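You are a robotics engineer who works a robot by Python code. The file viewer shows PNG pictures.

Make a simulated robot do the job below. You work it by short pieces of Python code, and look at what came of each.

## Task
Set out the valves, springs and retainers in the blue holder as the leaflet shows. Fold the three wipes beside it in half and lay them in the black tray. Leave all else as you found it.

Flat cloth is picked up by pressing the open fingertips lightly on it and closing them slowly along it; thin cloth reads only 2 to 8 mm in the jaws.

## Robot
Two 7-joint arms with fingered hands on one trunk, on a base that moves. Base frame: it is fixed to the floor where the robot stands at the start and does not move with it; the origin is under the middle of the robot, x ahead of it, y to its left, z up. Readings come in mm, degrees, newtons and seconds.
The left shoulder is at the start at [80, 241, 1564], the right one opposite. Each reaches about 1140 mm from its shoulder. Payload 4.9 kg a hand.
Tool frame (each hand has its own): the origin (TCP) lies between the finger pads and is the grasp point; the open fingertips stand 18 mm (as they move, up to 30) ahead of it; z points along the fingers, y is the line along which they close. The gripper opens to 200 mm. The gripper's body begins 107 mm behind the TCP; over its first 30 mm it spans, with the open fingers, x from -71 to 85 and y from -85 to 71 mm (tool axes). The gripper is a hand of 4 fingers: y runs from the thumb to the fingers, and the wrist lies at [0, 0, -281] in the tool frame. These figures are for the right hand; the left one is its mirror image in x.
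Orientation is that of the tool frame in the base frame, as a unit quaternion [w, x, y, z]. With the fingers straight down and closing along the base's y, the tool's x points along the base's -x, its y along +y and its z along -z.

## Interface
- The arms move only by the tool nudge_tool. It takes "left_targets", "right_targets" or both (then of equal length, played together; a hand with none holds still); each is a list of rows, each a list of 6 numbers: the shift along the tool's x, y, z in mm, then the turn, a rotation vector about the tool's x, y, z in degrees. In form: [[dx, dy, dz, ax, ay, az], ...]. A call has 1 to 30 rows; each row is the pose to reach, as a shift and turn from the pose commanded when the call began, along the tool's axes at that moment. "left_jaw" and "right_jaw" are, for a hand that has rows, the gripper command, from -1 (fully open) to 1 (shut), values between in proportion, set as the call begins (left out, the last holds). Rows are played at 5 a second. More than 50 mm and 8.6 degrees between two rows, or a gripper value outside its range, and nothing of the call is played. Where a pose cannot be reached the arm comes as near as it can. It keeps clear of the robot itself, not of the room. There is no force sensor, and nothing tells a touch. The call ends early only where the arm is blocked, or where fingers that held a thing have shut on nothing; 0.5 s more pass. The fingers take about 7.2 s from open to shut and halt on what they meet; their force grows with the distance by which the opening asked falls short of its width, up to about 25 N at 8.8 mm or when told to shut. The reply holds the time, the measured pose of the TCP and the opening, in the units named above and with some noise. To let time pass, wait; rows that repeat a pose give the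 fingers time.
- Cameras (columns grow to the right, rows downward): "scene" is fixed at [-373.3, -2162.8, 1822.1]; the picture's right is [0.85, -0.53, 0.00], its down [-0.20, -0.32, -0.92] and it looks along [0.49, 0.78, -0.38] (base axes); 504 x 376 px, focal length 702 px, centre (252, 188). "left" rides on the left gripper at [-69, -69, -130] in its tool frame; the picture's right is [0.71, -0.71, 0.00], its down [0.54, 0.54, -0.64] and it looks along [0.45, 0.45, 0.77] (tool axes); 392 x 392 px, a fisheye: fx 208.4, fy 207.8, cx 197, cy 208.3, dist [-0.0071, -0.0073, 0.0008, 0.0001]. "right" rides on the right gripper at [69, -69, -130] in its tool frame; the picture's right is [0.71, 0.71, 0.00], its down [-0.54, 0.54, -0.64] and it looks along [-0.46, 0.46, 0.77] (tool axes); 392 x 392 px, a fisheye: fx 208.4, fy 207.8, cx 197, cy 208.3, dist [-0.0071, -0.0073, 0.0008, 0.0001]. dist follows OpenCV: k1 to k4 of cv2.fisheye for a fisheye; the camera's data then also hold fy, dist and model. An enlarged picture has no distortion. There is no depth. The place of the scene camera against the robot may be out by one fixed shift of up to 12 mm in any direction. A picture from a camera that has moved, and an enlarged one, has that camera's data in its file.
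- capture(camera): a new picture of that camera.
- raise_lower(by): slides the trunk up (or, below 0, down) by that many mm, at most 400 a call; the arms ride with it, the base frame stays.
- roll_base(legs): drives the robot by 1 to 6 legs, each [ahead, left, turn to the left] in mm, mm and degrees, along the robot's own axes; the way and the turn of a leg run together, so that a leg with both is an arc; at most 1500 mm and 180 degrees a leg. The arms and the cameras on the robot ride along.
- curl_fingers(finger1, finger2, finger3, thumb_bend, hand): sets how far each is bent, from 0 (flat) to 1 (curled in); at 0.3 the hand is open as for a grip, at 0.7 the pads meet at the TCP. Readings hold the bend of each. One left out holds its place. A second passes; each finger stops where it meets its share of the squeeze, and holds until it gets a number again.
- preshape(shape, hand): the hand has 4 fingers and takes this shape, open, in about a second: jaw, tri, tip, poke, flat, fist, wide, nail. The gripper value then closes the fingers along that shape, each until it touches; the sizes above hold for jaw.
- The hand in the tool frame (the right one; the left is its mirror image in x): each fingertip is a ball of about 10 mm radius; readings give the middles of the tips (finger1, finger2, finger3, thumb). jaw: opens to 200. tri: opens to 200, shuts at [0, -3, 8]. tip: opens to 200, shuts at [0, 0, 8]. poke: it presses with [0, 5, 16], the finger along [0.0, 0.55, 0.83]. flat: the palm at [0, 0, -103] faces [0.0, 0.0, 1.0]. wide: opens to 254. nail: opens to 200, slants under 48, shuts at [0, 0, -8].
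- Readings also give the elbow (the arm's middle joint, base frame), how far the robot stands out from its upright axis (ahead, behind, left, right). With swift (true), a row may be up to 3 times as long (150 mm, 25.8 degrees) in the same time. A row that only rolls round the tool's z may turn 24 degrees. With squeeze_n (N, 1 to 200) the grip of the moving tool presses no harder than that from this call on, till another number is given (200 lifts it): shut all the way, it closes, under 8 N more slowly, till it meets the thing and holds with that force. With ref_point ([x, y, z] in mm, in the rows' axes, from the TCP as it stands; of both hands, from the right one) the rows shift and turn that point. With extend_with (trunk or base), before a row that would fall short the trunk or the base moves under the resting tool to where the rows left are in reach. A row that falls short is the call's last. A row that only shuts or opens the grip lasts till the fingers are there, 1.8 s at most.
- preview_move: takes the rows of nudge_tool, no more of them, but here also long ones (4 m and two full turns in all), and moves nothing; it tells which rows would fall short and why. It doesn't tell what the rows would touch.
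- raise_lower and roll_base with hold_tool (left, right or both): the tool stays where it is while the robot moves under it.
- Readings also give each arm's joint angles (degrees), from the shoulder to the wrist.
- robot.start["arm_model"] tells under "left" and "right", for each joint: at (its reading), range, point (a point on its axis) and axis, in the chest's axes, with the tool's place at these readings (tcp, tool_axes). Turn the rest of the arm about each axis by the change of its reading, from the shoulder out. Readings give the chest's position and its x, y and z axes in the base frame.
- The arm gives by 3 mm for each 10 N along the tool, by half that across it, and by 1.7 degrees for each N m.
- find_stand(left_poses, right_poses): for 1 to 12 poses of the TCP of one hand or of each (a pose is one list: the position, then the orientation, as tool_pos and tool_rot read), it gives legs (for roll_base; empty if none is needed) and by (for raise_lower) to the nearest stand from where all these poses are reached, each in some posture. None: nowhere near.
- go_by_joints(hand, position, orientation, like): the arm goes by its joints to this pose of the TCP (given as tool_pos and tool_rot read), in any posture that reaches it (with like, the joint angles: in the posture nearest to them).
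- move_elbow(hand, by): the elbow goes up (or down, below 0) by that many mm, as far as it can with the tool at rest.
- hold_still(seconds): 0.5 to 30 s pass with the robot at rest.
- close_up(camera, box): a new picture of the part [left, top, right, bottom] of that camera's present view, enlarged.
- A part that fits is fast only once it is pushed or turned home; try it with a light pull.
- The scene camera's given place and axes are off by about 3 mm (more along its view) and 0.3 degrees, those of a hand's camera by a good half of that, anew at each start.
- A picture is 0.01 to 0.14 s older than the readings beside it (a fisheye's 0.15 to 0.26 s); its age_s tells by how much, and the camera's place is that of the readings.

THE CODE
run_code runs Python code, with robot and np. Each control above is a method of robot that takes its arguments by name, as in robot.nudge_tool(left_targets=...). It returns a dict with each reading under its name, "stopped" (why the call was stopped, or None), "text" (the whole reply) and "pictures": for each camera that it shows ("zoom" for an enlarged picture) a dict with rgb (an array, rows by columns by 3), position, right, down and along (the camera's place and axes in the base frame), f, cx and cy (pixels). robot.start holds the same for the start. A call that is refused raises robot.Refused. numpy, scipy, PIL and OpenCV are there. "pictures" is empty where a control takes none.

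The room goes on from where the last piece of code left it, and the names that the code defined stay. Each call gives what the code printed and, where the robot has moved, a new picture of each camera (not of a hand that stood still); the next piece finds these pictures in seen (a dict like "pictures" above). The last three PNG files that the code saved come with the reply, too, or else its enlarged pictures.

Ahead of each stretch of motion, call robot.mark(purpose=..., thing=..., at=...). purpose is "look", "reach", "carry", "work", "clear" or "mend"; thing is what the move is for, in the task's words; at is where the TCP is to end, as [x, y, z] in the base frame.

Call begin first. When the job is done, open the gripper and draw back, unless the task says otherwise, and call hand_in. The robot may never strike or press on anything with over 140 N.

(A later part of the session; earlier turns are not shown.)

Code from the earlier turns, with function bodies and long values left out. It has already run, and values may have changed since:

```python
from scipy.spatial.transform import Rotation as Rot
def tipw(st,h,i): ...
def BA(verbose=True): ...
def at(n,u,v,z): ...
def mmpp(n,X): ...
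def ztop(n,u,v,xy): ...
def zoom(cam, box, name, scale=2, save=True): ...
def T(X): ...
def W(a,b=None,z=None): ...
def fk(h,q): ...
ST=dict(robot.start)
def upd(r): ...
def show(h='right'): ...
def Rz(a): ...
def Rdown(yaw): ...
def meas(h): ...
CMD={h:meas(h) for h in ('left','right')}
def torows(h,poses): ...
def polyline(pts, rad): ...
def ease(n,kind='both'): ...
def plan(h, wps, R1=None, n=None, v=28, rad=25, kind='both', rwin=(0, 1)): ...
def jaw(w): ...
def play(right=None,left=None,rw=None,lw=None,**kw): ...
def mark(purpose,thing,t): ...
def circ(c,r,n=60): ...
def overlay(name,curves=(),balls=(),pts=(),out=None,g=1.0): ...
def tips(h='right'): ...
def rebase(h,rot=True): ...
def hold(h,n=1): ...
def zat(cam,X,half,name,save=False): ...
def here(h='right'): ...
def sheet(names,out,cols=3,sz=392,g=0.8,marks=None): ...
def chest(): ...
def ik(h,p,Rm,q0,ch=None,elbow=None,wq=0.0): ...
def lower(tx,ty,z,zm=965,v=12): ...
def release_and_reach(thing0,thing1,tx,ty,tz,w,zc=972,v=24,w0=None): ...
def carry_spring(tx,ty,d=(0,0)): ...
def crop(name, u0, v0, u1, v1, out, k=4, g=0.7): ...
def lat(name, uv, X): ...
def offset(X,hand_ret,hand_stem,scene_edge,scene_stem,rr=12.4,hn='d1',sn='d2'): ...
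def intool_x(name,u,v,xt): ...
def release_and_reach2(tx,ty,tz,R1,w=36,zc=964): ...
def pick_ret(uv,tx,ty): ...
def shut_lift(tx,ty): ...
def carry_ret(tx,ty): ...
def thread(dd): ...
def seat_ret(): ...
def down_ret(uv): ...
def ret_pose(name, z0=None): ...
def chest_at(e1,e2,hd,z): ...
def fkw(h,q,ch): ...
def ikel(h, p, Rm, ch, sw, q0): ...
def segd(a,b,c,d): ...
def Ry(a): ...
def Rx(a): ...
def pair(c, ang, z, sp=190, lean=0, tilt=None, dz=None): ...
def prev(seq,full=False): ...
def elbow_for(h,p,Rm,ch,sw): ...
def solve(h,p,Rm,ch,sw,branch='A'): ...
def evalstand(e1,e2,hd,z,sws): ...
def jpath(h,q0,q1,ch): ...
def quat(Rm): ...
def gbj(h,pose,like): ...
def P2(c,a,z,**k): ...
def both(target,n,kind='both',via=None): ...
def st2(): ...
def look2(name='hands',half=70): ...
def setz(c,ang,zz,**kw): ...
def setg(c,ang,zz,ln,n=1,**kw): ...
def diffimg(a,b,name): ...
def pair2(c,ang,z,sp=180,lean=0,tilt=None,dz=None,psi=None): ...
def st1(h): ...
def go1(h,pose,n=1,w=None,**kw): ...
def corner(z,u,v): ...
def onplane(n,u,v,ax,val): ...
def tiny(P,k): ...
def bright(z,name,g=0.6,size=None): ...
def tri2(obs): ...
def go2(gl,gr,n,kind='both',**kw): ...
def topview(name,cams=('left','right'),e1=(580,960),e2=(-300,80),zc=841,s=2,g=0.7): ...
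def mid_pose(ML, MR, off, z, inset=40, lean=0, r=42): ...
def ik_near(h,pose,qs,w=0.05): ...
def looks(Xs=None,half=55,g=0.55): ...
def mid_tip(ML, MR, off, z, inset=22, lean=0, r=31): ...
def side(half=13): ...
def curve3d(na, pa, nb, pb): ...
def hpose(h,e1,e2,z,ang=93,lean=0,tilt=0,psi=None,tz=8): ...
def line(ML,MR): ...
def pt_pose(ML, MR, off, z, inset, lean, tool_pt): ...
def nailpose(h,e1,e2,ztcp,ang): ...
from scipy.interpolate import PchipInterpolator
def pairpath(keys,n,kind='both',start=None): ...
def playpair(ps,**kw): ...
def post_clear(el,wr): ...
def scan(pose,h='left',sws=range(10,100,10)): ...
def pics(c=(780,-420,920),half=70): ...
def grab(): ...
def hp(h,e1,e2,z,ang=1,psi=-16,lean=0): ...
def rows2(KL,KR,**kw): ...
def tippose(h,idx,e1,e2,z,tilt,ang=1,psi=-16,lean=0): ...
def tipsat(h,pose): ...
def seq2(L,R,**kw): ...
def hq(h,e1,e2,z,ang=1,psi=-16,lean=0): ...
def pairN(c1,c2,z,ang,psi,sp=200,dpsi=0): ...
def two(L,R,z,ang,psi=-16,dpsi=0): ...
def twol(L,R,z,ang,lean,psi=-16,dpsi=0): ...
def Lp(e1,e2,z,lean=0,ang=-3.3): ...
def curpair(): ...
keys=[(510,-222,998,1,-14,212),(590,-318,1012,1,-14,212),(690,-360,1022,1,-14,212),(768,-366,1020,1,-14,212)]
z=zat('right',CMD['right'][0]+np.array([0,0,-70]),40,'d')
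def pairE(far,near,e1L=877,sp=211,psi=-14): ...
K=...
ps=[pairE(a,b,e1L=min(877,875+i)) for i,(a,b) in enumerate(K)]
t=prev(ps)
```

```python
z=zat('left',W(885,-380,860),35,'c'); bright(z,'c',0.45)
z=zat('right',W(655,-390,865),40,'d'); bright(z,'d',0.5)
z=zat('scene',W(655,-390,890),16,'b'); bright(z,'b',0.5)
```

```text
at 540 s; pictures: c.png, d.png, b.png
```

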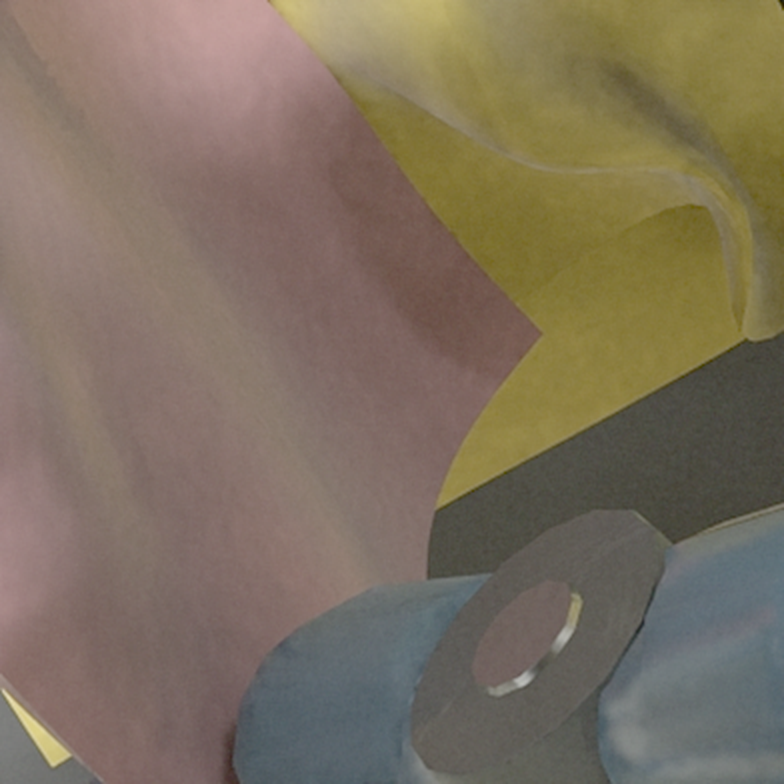

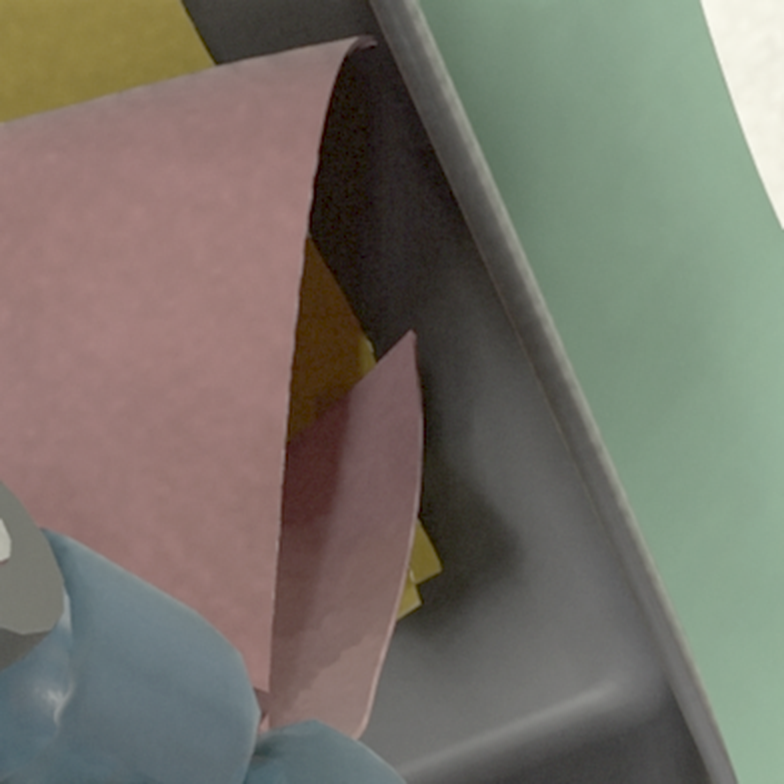

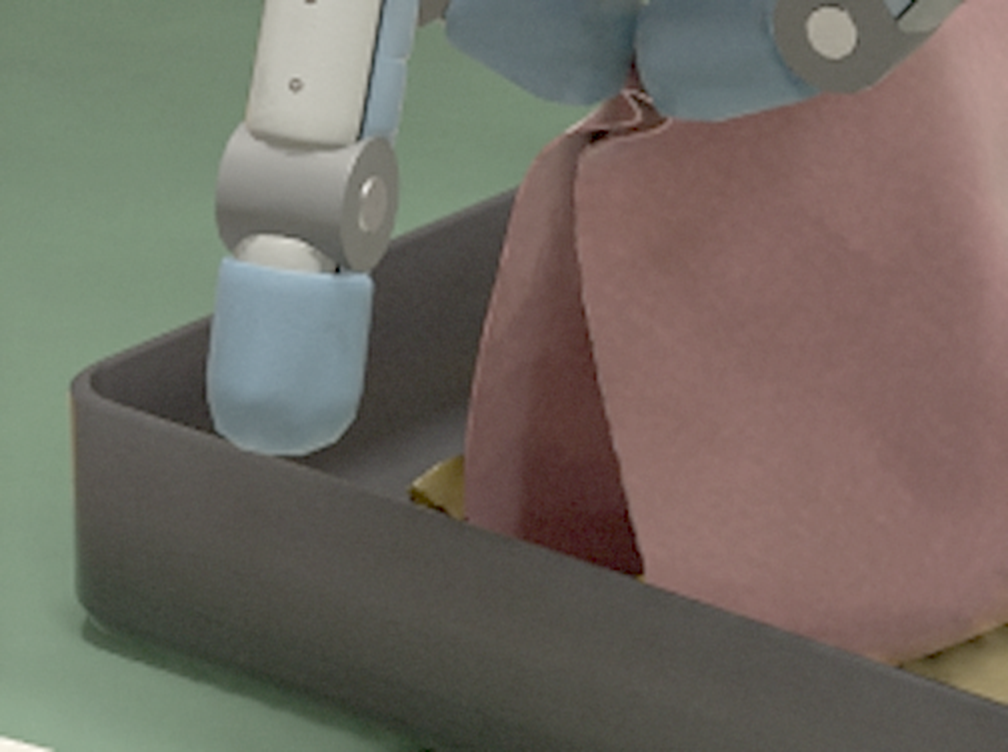

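```python
for zz in (844,852,860,870): print(zz,'long near',onplane('d',376,43,2,zz),'bulge',onplane('d',350,42,2,zz),'short near',onplane('d',413,331,2,zz),'far',onplane('c',542,333,2,zz))
for u,v in [(900,663),(1000,627)]: print(onplane('b',u,v,2,848))
for u,v in [(445,583),(550,540),(650,490),(750,430)]: print(onplane('a',u,v,2,850))
```

```text
844 long near [ 639. -424.  844.] bulge [ 642. -426.  844.] short near [ 648. -389.  844.] far [ 892. -365.  844.]
852 long near [ 639. -427.  852.] bulge [ 641. -428.  852.] short near [ 648. -393.  852.] far [ 888. -364.  852.]
860 long near [ 638. -429.  860.] bulge [ 641. -431.  860.] short near [ 647. -397.  860.] far [ 883. -363.  860.]
870 long near [ 638. -432.  870.] bulge [ 640. -434.  870.] short near [ 646. -401.  870.] far [ 878. -362.  870.]
[ 690. -438.  848.]
[ 710. -440.  848.]
[ 688. -443.  850.]
[ 748. -444.  850.]
[ 813. -439.  850.]
[ 889. -427.  850.]
at 540 s; pictures: none, as the robot has not moved
```

```python
mark('mend','pink wipe',(772,-384,928))
K=[((-384,930),(-403,947)),((-380,952),(-396,962)),((-372,980),(-385,984)),((-362,1002),(-372,1003)),((-355,1010),(-363,1010)),((-354,1010),(-362,1010)),((-355,1006),(-363,1005)),
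((-358,997),(-367,995)),((-363,986),(-373,981)),((-369,977),(-379,968)),((-381,970),(-386,960)),((-398,962),(-399,955)),((-409,954),(-409,950)),((-406,946),(-406,947)),((-394,939),(-397,944)),((-384,933),(-389,940)),((-380,927),(-386,935)),((-381,921),(-388,929))]
ps=[pairE(a,b,e1L=878) for a,b in K]
t=prev(ps); print(t)
if t.startswith('every'):
    playpair(ps); pics(c=(770,-400,900),half=42)
    z=zat('right',W(655,-390,865),45,'d'); bright(z,'d',0.5)
```

```text
every row is in reach
  left t 544.0 cmdz 913.0 err [-0.6 -0.5 -0.4] [-0.3, -0.3, -0.0] grip 102.4 r [116.1, 12.4, 59.4, 6.4] tz [6.0, -6.5, 7.8, -7.4] z [915.2, 927.2, 912.5, 928.0]
  right t 544.0 cmdz 921.0 err [-0.1 -1.  -0.3] [0.1, 0.1, -0.1] grip 0.0 r [121.8, 10.1, 130.3, 10.4] tz [3.4, -6.3, 0.1, -7.0] z [925.6, 935.0, 928.3, 935.7]
at 545 s; pictures: scene, right, left, sc.png, hands.png, d.png
```

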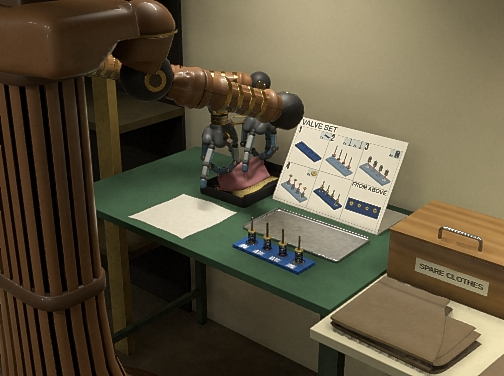

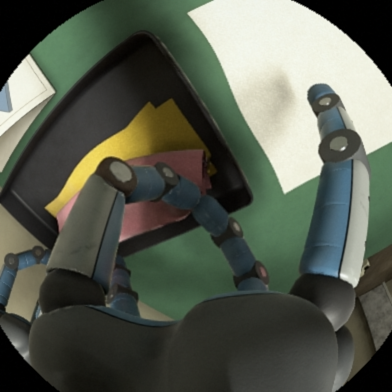

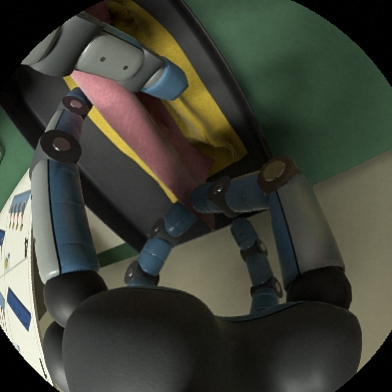

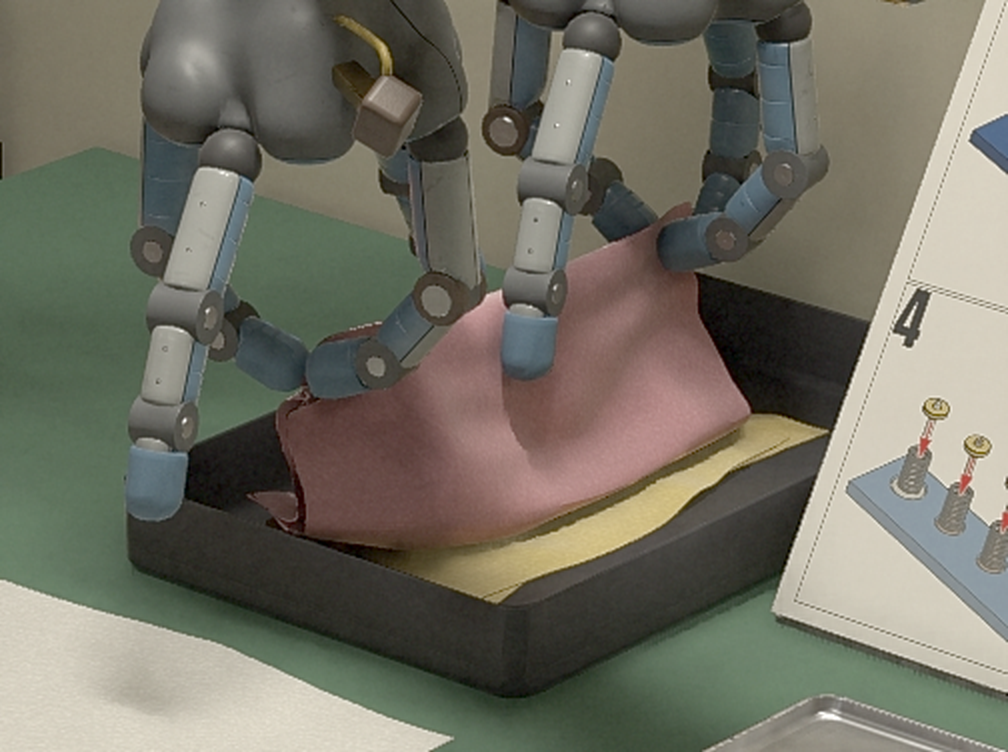

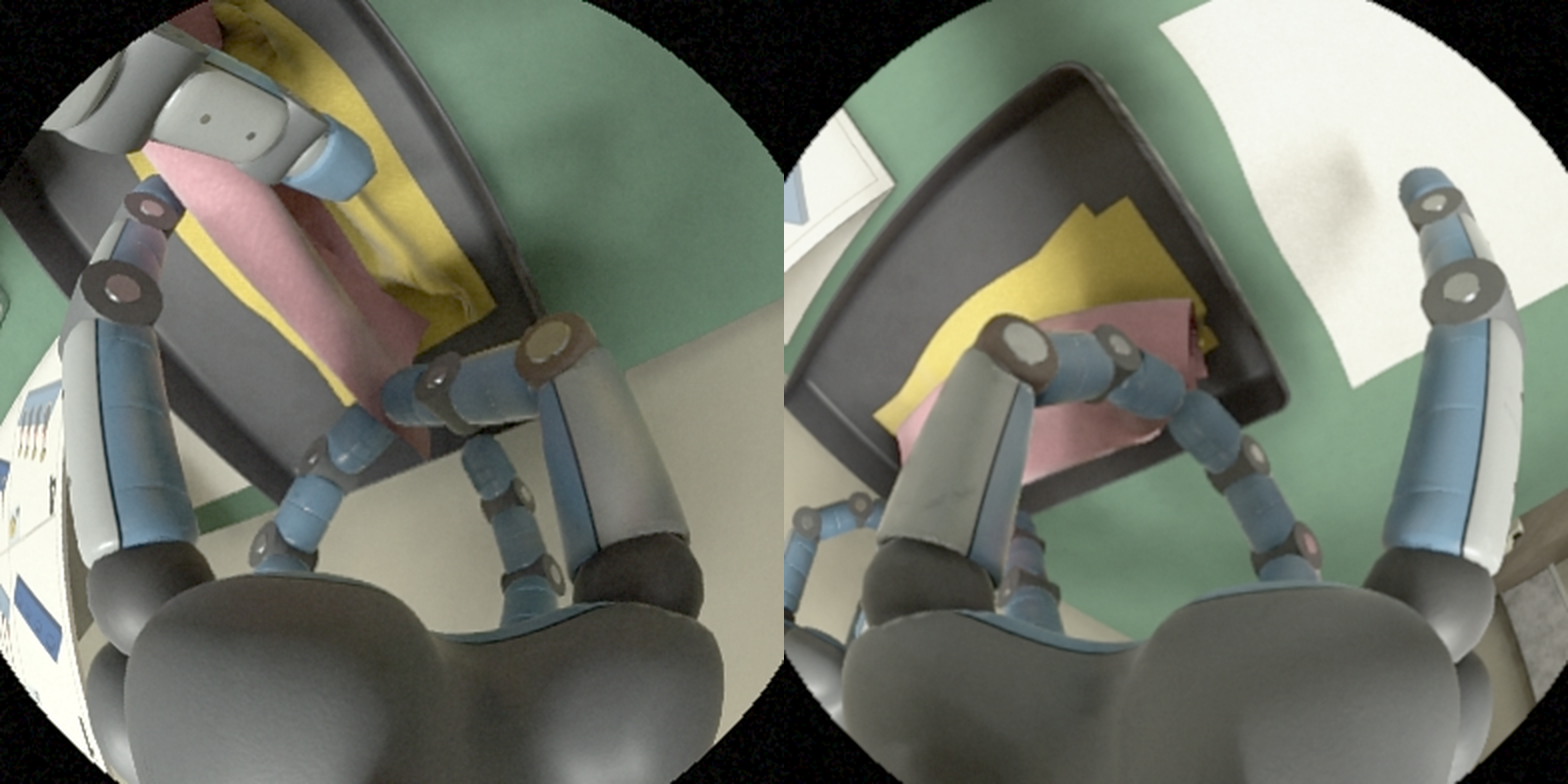

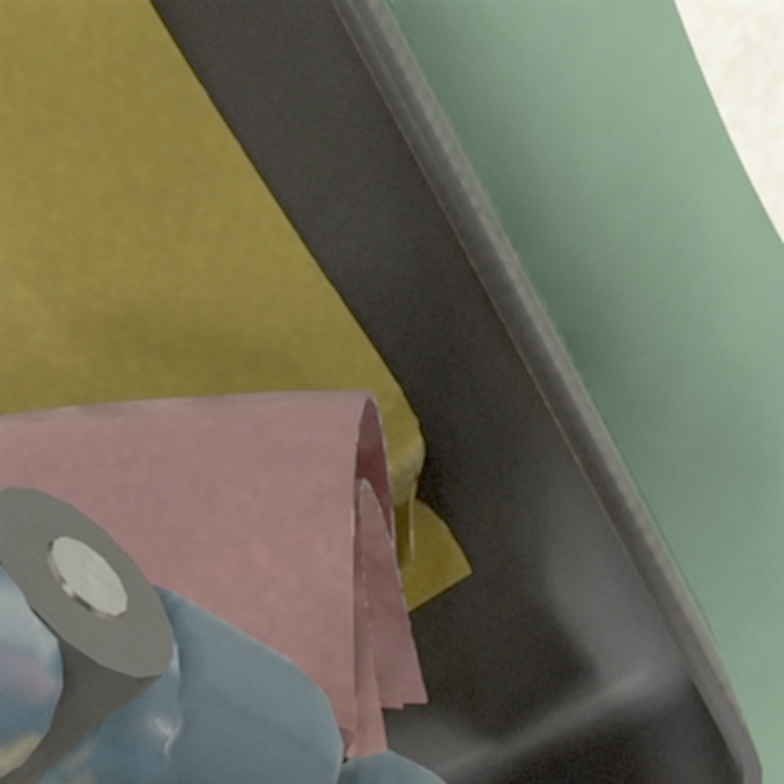

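```python
mark('carry','pink wipe',(772,-443,886))
K=[((-385,920),(-391,928)),((-397,916),(-402,924)),((-413,908),(-416,916)),((-428,898),(-430,905)),((-439,889),(-440,894)),((-443,885),(-444,888))]
ps=[pairE(a,b,e1L=878) for a,b in K]
t=prev(ps); print(t)
if t.startswith('every'):
    playpair(ps); pics(c=(770,-420,880),half=42); topview('tv',e1=(600,980),e2=(-550,-280),zc=855)
```

```text
every row is in reach
  left t 546.9 cmdz 877.0 err [-0.3 -0.2 -0.1] [0.1, -0.2, -0.1] grip 102.4 r [116.1, 12.4, 59.4, 6.4] tz [6.0, -6.5, 7.8, -7.4] z [879.3, 891.4, 876.9, 892.3]
  right t 546.9 cmdz 880.0 err [ 0.4 -0.5  0.7] [-0.1, 0.2, 0.0] grip 0.0 r [121.8, 10.1, 130.3, 9.6] tz [3.4, -6.3, 0.1, -5.5] z [885.8, 895.0, 888.1, 894.2]
at 547 s; pictures: scene, right, left, sc.png, hands.png, tv.png
```

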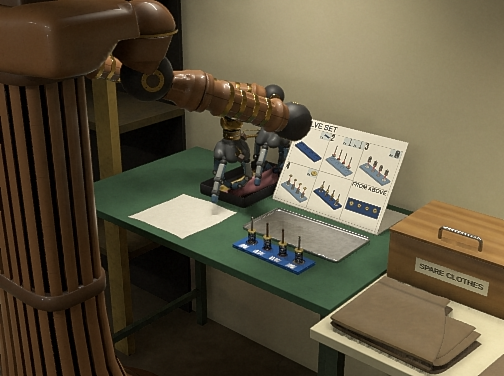

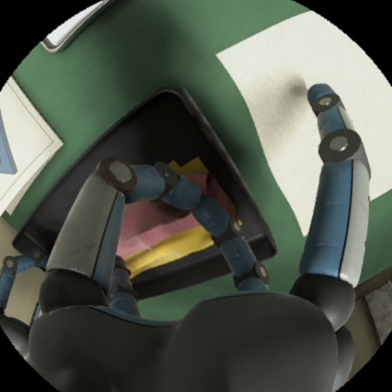

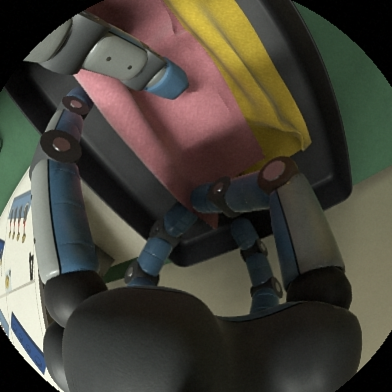

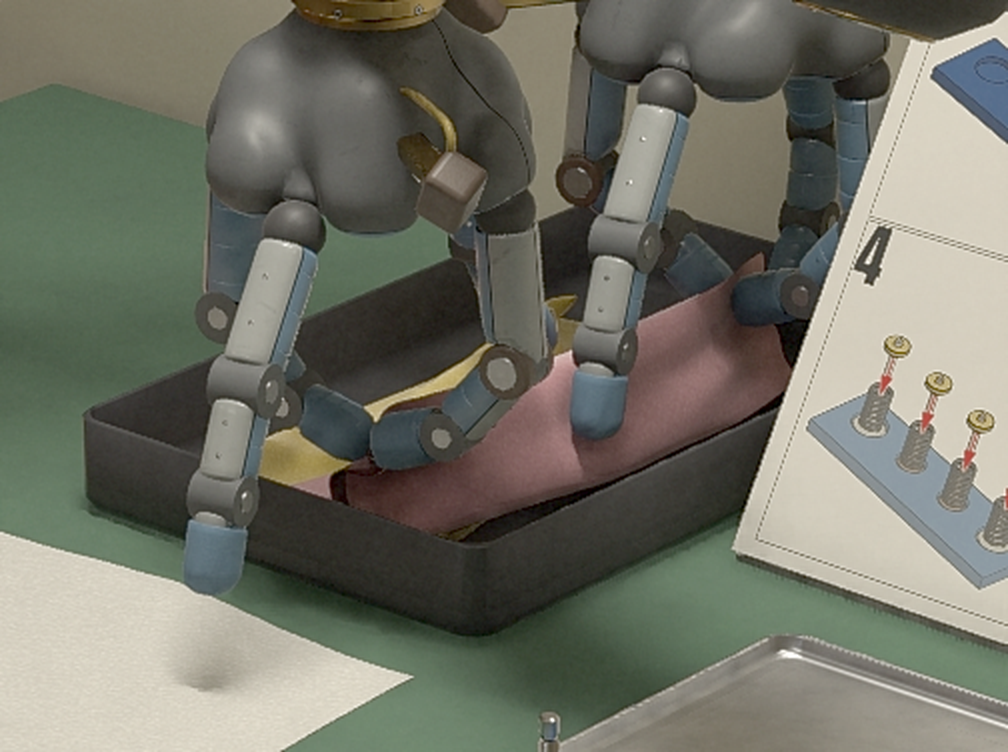

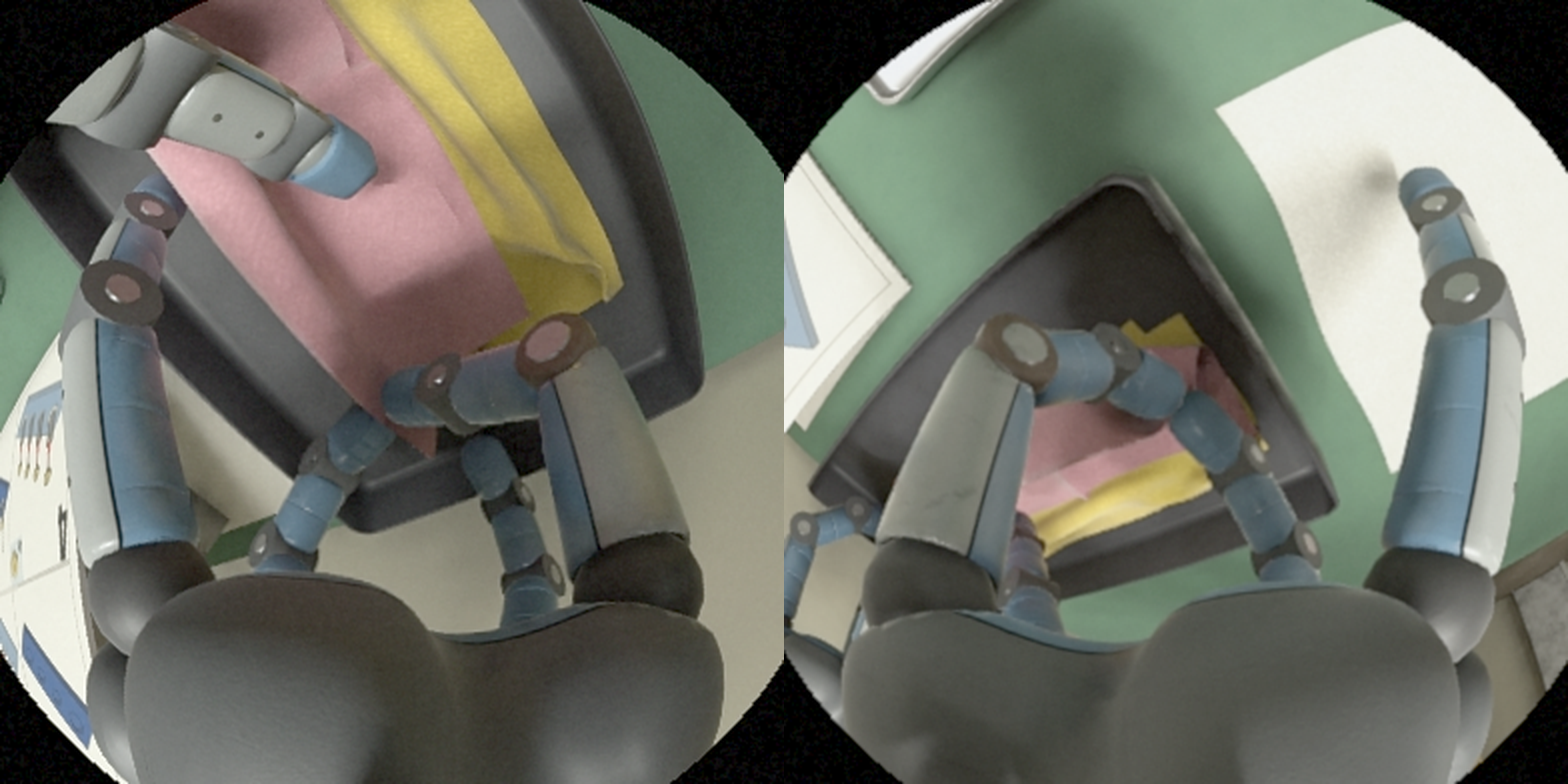

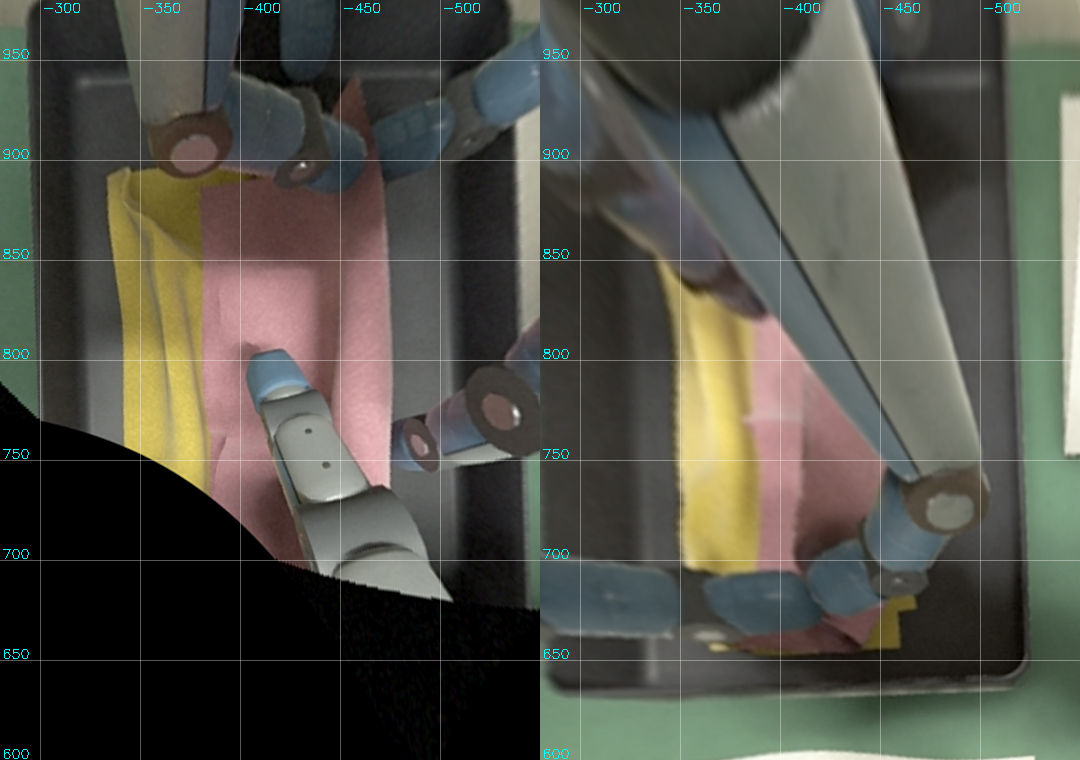

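```python
K=[((-446,884),(-451,887)),((-450,883),(-460,885)),((-451,883),(-463,884))]
ps=[pairE(a,b,e1L=878) for a,b in K]; playpair(ps)
mark('clear','pink wipe',(772,-440,955))
r=upd(robot.curl_fingers(finger2=0.64,thumb_bend=0.63,hand='left')); st1('left')
r=go1('right',CMD['right'],w=30); print(r['stopped']); st1('right')
gl=hq('left',868,-440,955,2,-14); gr=hq('right',655,-450,955,2,-14)
pl=plan('left',[T(CMD['left'][0]+[0,0,25]),T(gl[0])],gl[1],n=6); pr=plan('right',[T(CMD['right'][0]+[0,0,25]),T(gr[0])],gr[1],n=6)
seq2(pl,pr)
pics(c=(780,-420,860),half=36); topview('tv',e1=(600,980),e2=(-550,-280),zc=850)
```

```text
left t 548.2 cmdz 875.0 err [-0.2 -0.2 -0.2] [-0.3, -0.3, -0.1] grip 102.4 r [116.1, 12.4, 59.4, 6.4] tz [6.0, -6.5, 7.8, -7.4] z [877.4, 889.4, 874.7, 890.2]
  right t 548.2 cmdz 876.0 err [ 0.2 -0.2 -0.1] [-0.1, 0.2, 0.3] grip 0.0 r [121.8, 10.1, 130.3, 10.3] tz [3.4, -6.3, 0.1, -6.8] z [881.0, 890.2, 883.3, 890.7]
  left t 549.4 cmdz 875.0 err [-0.2 -0.6 -0.2] [-0.3, -0.3, -0.1] grip 104.5 r [116.1, 18.8, 59.4, 26.5] tz [6.0, 1.4, 7.8, 7.9] z [877.4, 881.5, 874.7, 874.8]
None
  right t 550.3 cmdz 876.0 err [ 0.2 -0.5 -0.1] [0.0, 0.4, 0.3] grip 29.1 r [145.1, 24.0, 143.7, 24.8] tz [-12.1, -8.8, -10.0, -7.5] z [896.9, 892.7, 893.0, 891.4]
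  left t 552.0 cmdz 947.0 err [-0.6 -0.6  0.1] [0.1, -0.1, 0.2] grip 104.5 r [116.1, 25.2, 59.4, 28.0] tz [6.0, 7.7, 7.8, 6.7] z [949.3, 947.3, 947.2, 948.5]
  right t 552.0 cmdz 947.0 err [ 0.  -0.4  0. ] [-0.1, -0.1, 0.2] grip 29.4 r [145.1, 24.0, 137.6, 24.8] tz [-12.1, -8.8, -5.0, -7.5] z [966.7, 963.8, 960.3, 962.5]
at 552 s; pictures: scene, right, left, sc.png, hands.png, tv.png
```

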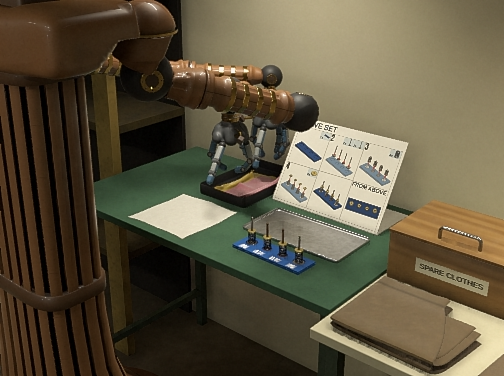

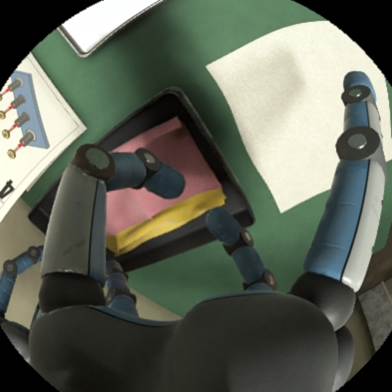

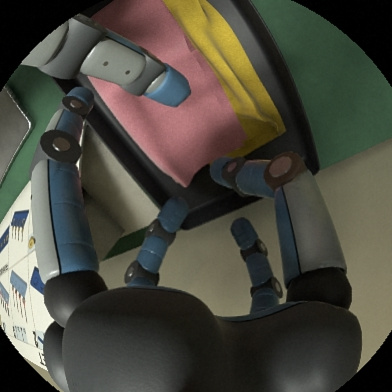

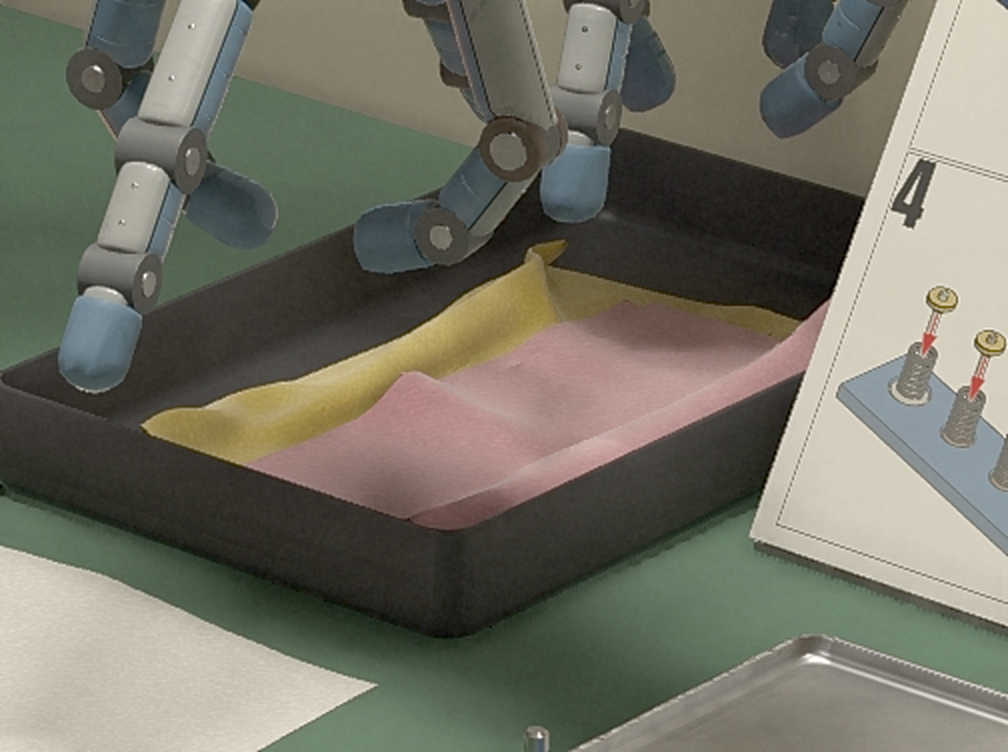

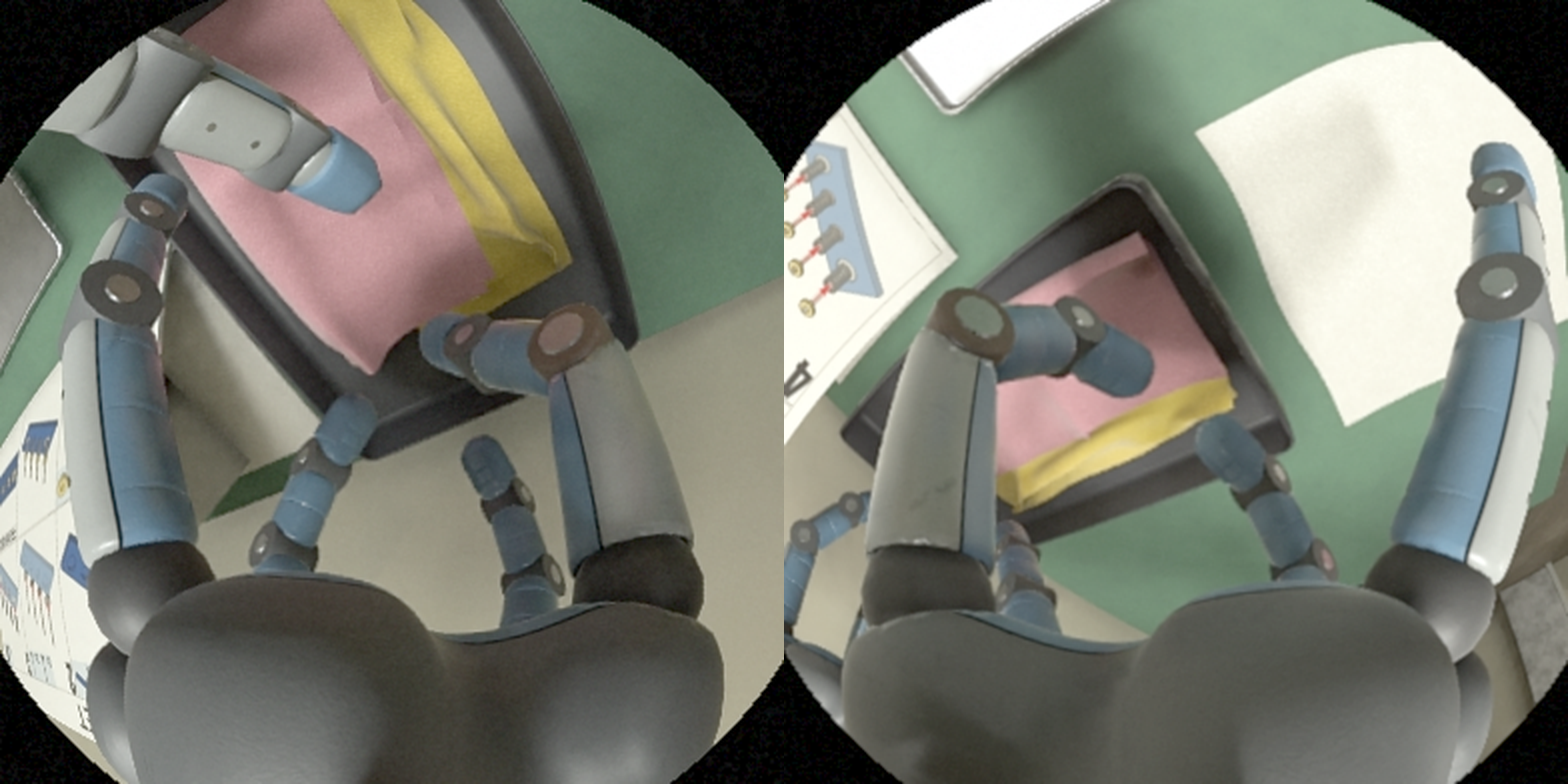

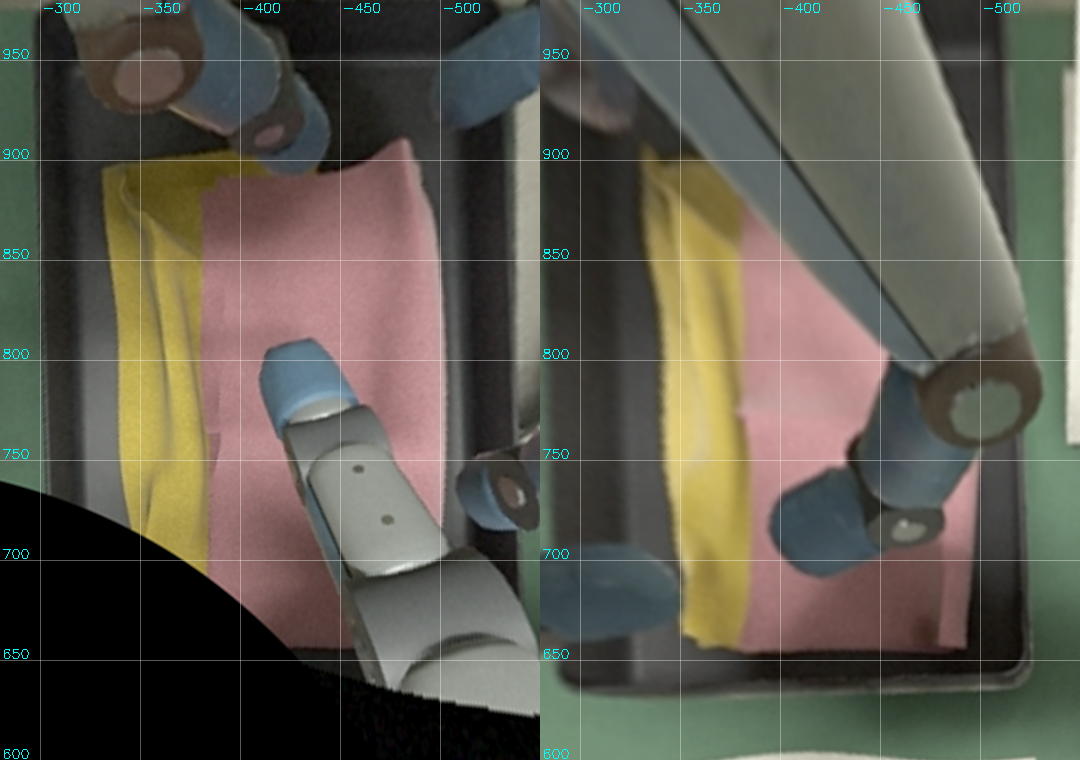

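```python
topview('tv',cams=('right','scene'),e1=(310,660),e2=(-760,-250),zc=841,s=1.5)
topview('tv2',cams=('right','scene'),e1=(380,600),e2=(-780,-560),zc=853,s=3)
print(ST['left_joint angles'],ST['right_joint angles'],T(ST['left_elbow']),T(ST['right_elbow']))
```

```text
[8.2, 71.6, -80.3, 54.5, 69.3, -86.9, -29.1] [27.9, 71.9, -96.5, 102.4, 70.6, -87.6, -29.7] [ 543.3 -177.1 1277. ] [ 510.8 -841.2 1269. ]
at 552 s; pictures: tv.png, tv2.png
```

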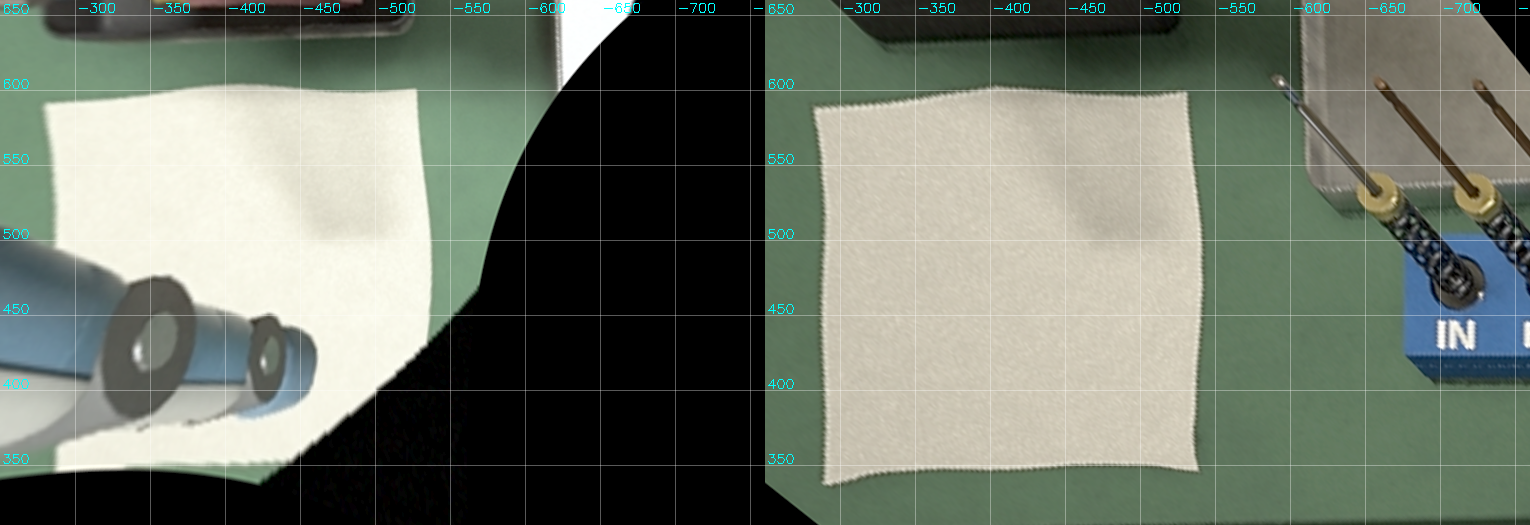

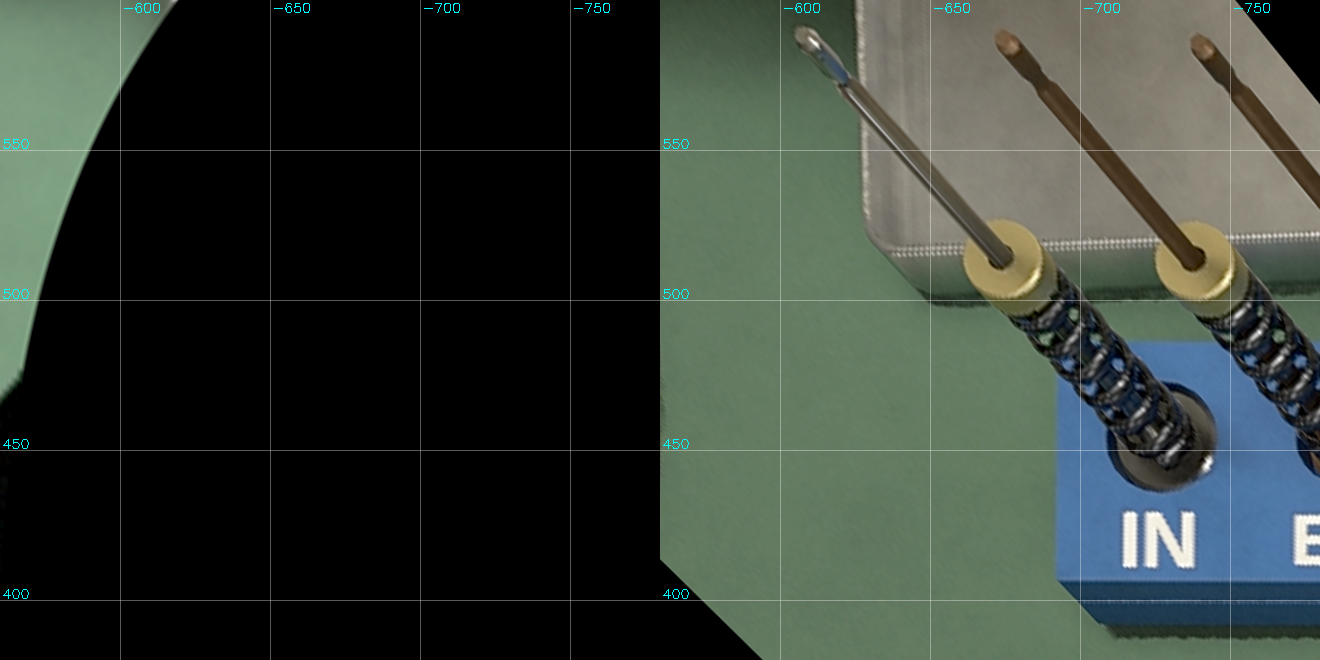

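```python
ch=chest()
def hx(h,e1,e2,z,xdir,lean=0): return hq(h,e1,e2,z,ang=xdir-16,psi=-16,lean=lean)
def pairX(c1,c2,z,ang,sp,xl,xr):
    u=np.array([np.cos(np.radians(ang)),np.sin(np.radians(ang))])*sp/2
    return {'left':hx('left',c1+u[0],c2+u[1],z,xl),'right':hx('right',c1-u[0],c2-u[1],z,xr)}
def stateX():
    l=T(CMD['left'][0]); r=T(CMD['right'][0]); d=l-r
    xs=[]
    for h,sg in (('left',1),('right',-1)):
        x=T(CMD[h][0]+sg*CMD[h][1][:,0]*1000)-T(CMD[h][0]); xs.append(np.degrees(np.arctan2(x[1],x[0])))
    return [(l[0]+r[0])/2,(l[1]+r[1])/2,(l[2]+r[2])/2,np.degrees(np.arctan2(d[1],d[0])),np.hypot(d[0],d[1])]+xs
def pathX(keys,n,kind='both'):
    K=np.array([stateX()]+[list(k) for k in keys],float); w=np.array([1,1,1,2.2,0.5,1.2,1.2])
    s=np.r_[0,np.cumsum(np.linalg.norm(np.diff(K,axis=0)*w,axis=1))]; f=PchipInterpolator(s,K)
    return [pairX(*f(e*s[-1])) for e in ease(n,kind)]
print(np.round(stateX(),1))
WL,WR=(450,-306),(474,-519); angW=np.degrees(np.arctan2(WL[1]-WR[1],WL[0]-WR[0])); spW=np.hypot(WL[0]-WR[0],WL[1]-WR[1]); print(angW,spW)
keys=[(680,-440,955,25,218,42,38),(545,-425,935,68,220,88,76),(462,-412.5,895,angW,spW,116,94)]
ps=pathX(keys,20); print(prev(ps))
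for p in ps[4::2]: print(T(p['left'][0]).round(0),T(p['right'][0]).round(0),scan(p['left'],sws=(70,80)))
print(max(np.degrees(Rot.from_matrix(a['left'][1].T@b['left'][1]).magnitude()) for a,b in zip(ps,ps[1:])),max(np.linalg.norm(a['left'][0]-b['left'][0]) for a,b in zip(ps,ps[1:])))
```

```text
[ 761.5 -445.   955.     2.7  213.2   16.    16. ]
96.42874774882986 214.34784813475503
every row is in reach
[ 819. -414.  955.] [ 610. -471.  955.] L=752 70:j6=88,e2=-115,z=1249,cl=180 | 80:j6=84,e2=-109,z=1284,cl=173
[ 773. -391.  955.] [ 577. -488.  955.] L=703 70:j6=90,e2=-67,z=1236,cl=136 | 80:j6=84,e2=-59,z=1277,cl=125
[ 713. -364.  952.] [ 546. -506.  952.] L=641 70:j6=92,e2=-17,z=1221,cl=103 | 80:j6=85,e2=-8,z=1268,cl=86
[ 644. -339.  943.] [ 520. -521.  943.] L=574 70:j6=93,e2=28,z=1206,cl=104 | 80:j6=86,e2=37,z=1257,cl=82
[ 576. -321.  933.] [ 501. -528.  933.] L=512 70:j6=93,e2=62,z=1192,cl=124 | 80:j6=86,e2=71,z=1246,cl=99
[ 517. -311.  919.] [ 488. -527.  919.] L=464 70:j6=93,e2=83,z=1181,cl=148 | 80:j6=85,e2=91,z=1235,cl=121
[ 475. -307.  904.] [ 479. -523.  904.] L=434 70:j6=92,e2=94,z=1172,cl=168 | 80:j6=85,e2=100,z=1226,cl=138
[ 453. -306.  896.] [ 475. -519.  896.] L=421 70:j6=91,e2=98,z=1168,cl=178 | 80:j6=84,e2=103,z=1221,cl=146
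8.112369039859372 36.99458833326281
at 552 s; pictures: scene
```

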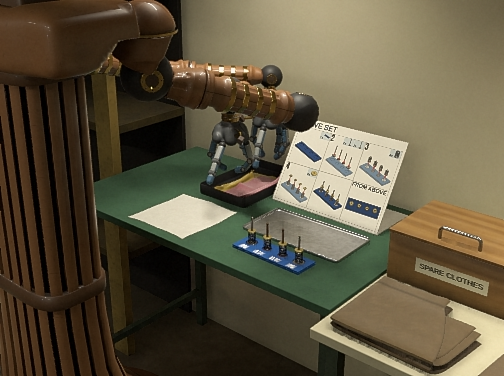

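```python
mark('reach','white wipe',(462,-412,842))
playpair(ps,rw=46); print(T(ST['left_elbow']),T(ST['right_elbow']),ST['left_joint angles'],ST['right_joint angles'])
topview('tv',e1=(310,640),e2=(-600,-240),zc=841,s=2)
print(tipsat('right',meas('right')))
z=zat('scene',W(480,-640,880),25,'b'); bright(z,'b',0.7)
```

```text
left t 557.1 cmdz 887.0 err [-0.1 -0.   0.1] [0.1, -0.0, 0.4] grip 104.5 r [116.1, 25.2, 59.4, 28.0] tz [6.0, 7.7, 7.8, 6.7] z [889.2, 887.4, 887.3, 888.5]
  right t 557.1 cmdz 887.0 err [ 0.2 -0.   0.7] [-0.1, 0.3, 0.1] grip 46.2 r [145.1, 32.4, 137.6, 33.2] tz [-12.1, -7.4, -5.0, -8.3] z [908.6, 903.1, 899.9, 904.0]
[ 321.7   86.9 1134. ] [ 480.5 -915.8 1295. ] [60.2, 53.7, -113.4, 133.1, 48.5, -99.8, 102.4] [37.9, 77.4, -118.7, 127.8, 61.6, -76.6, -87.2]
[[484.0, -664.0, 909.0], [442.0, -521.0, 903.0], [465.0, -382.0, 900.0], [507.0, -517.0, 904.0]]
at 557 s; pictures: scene, right, left, tv.png, b.png
```

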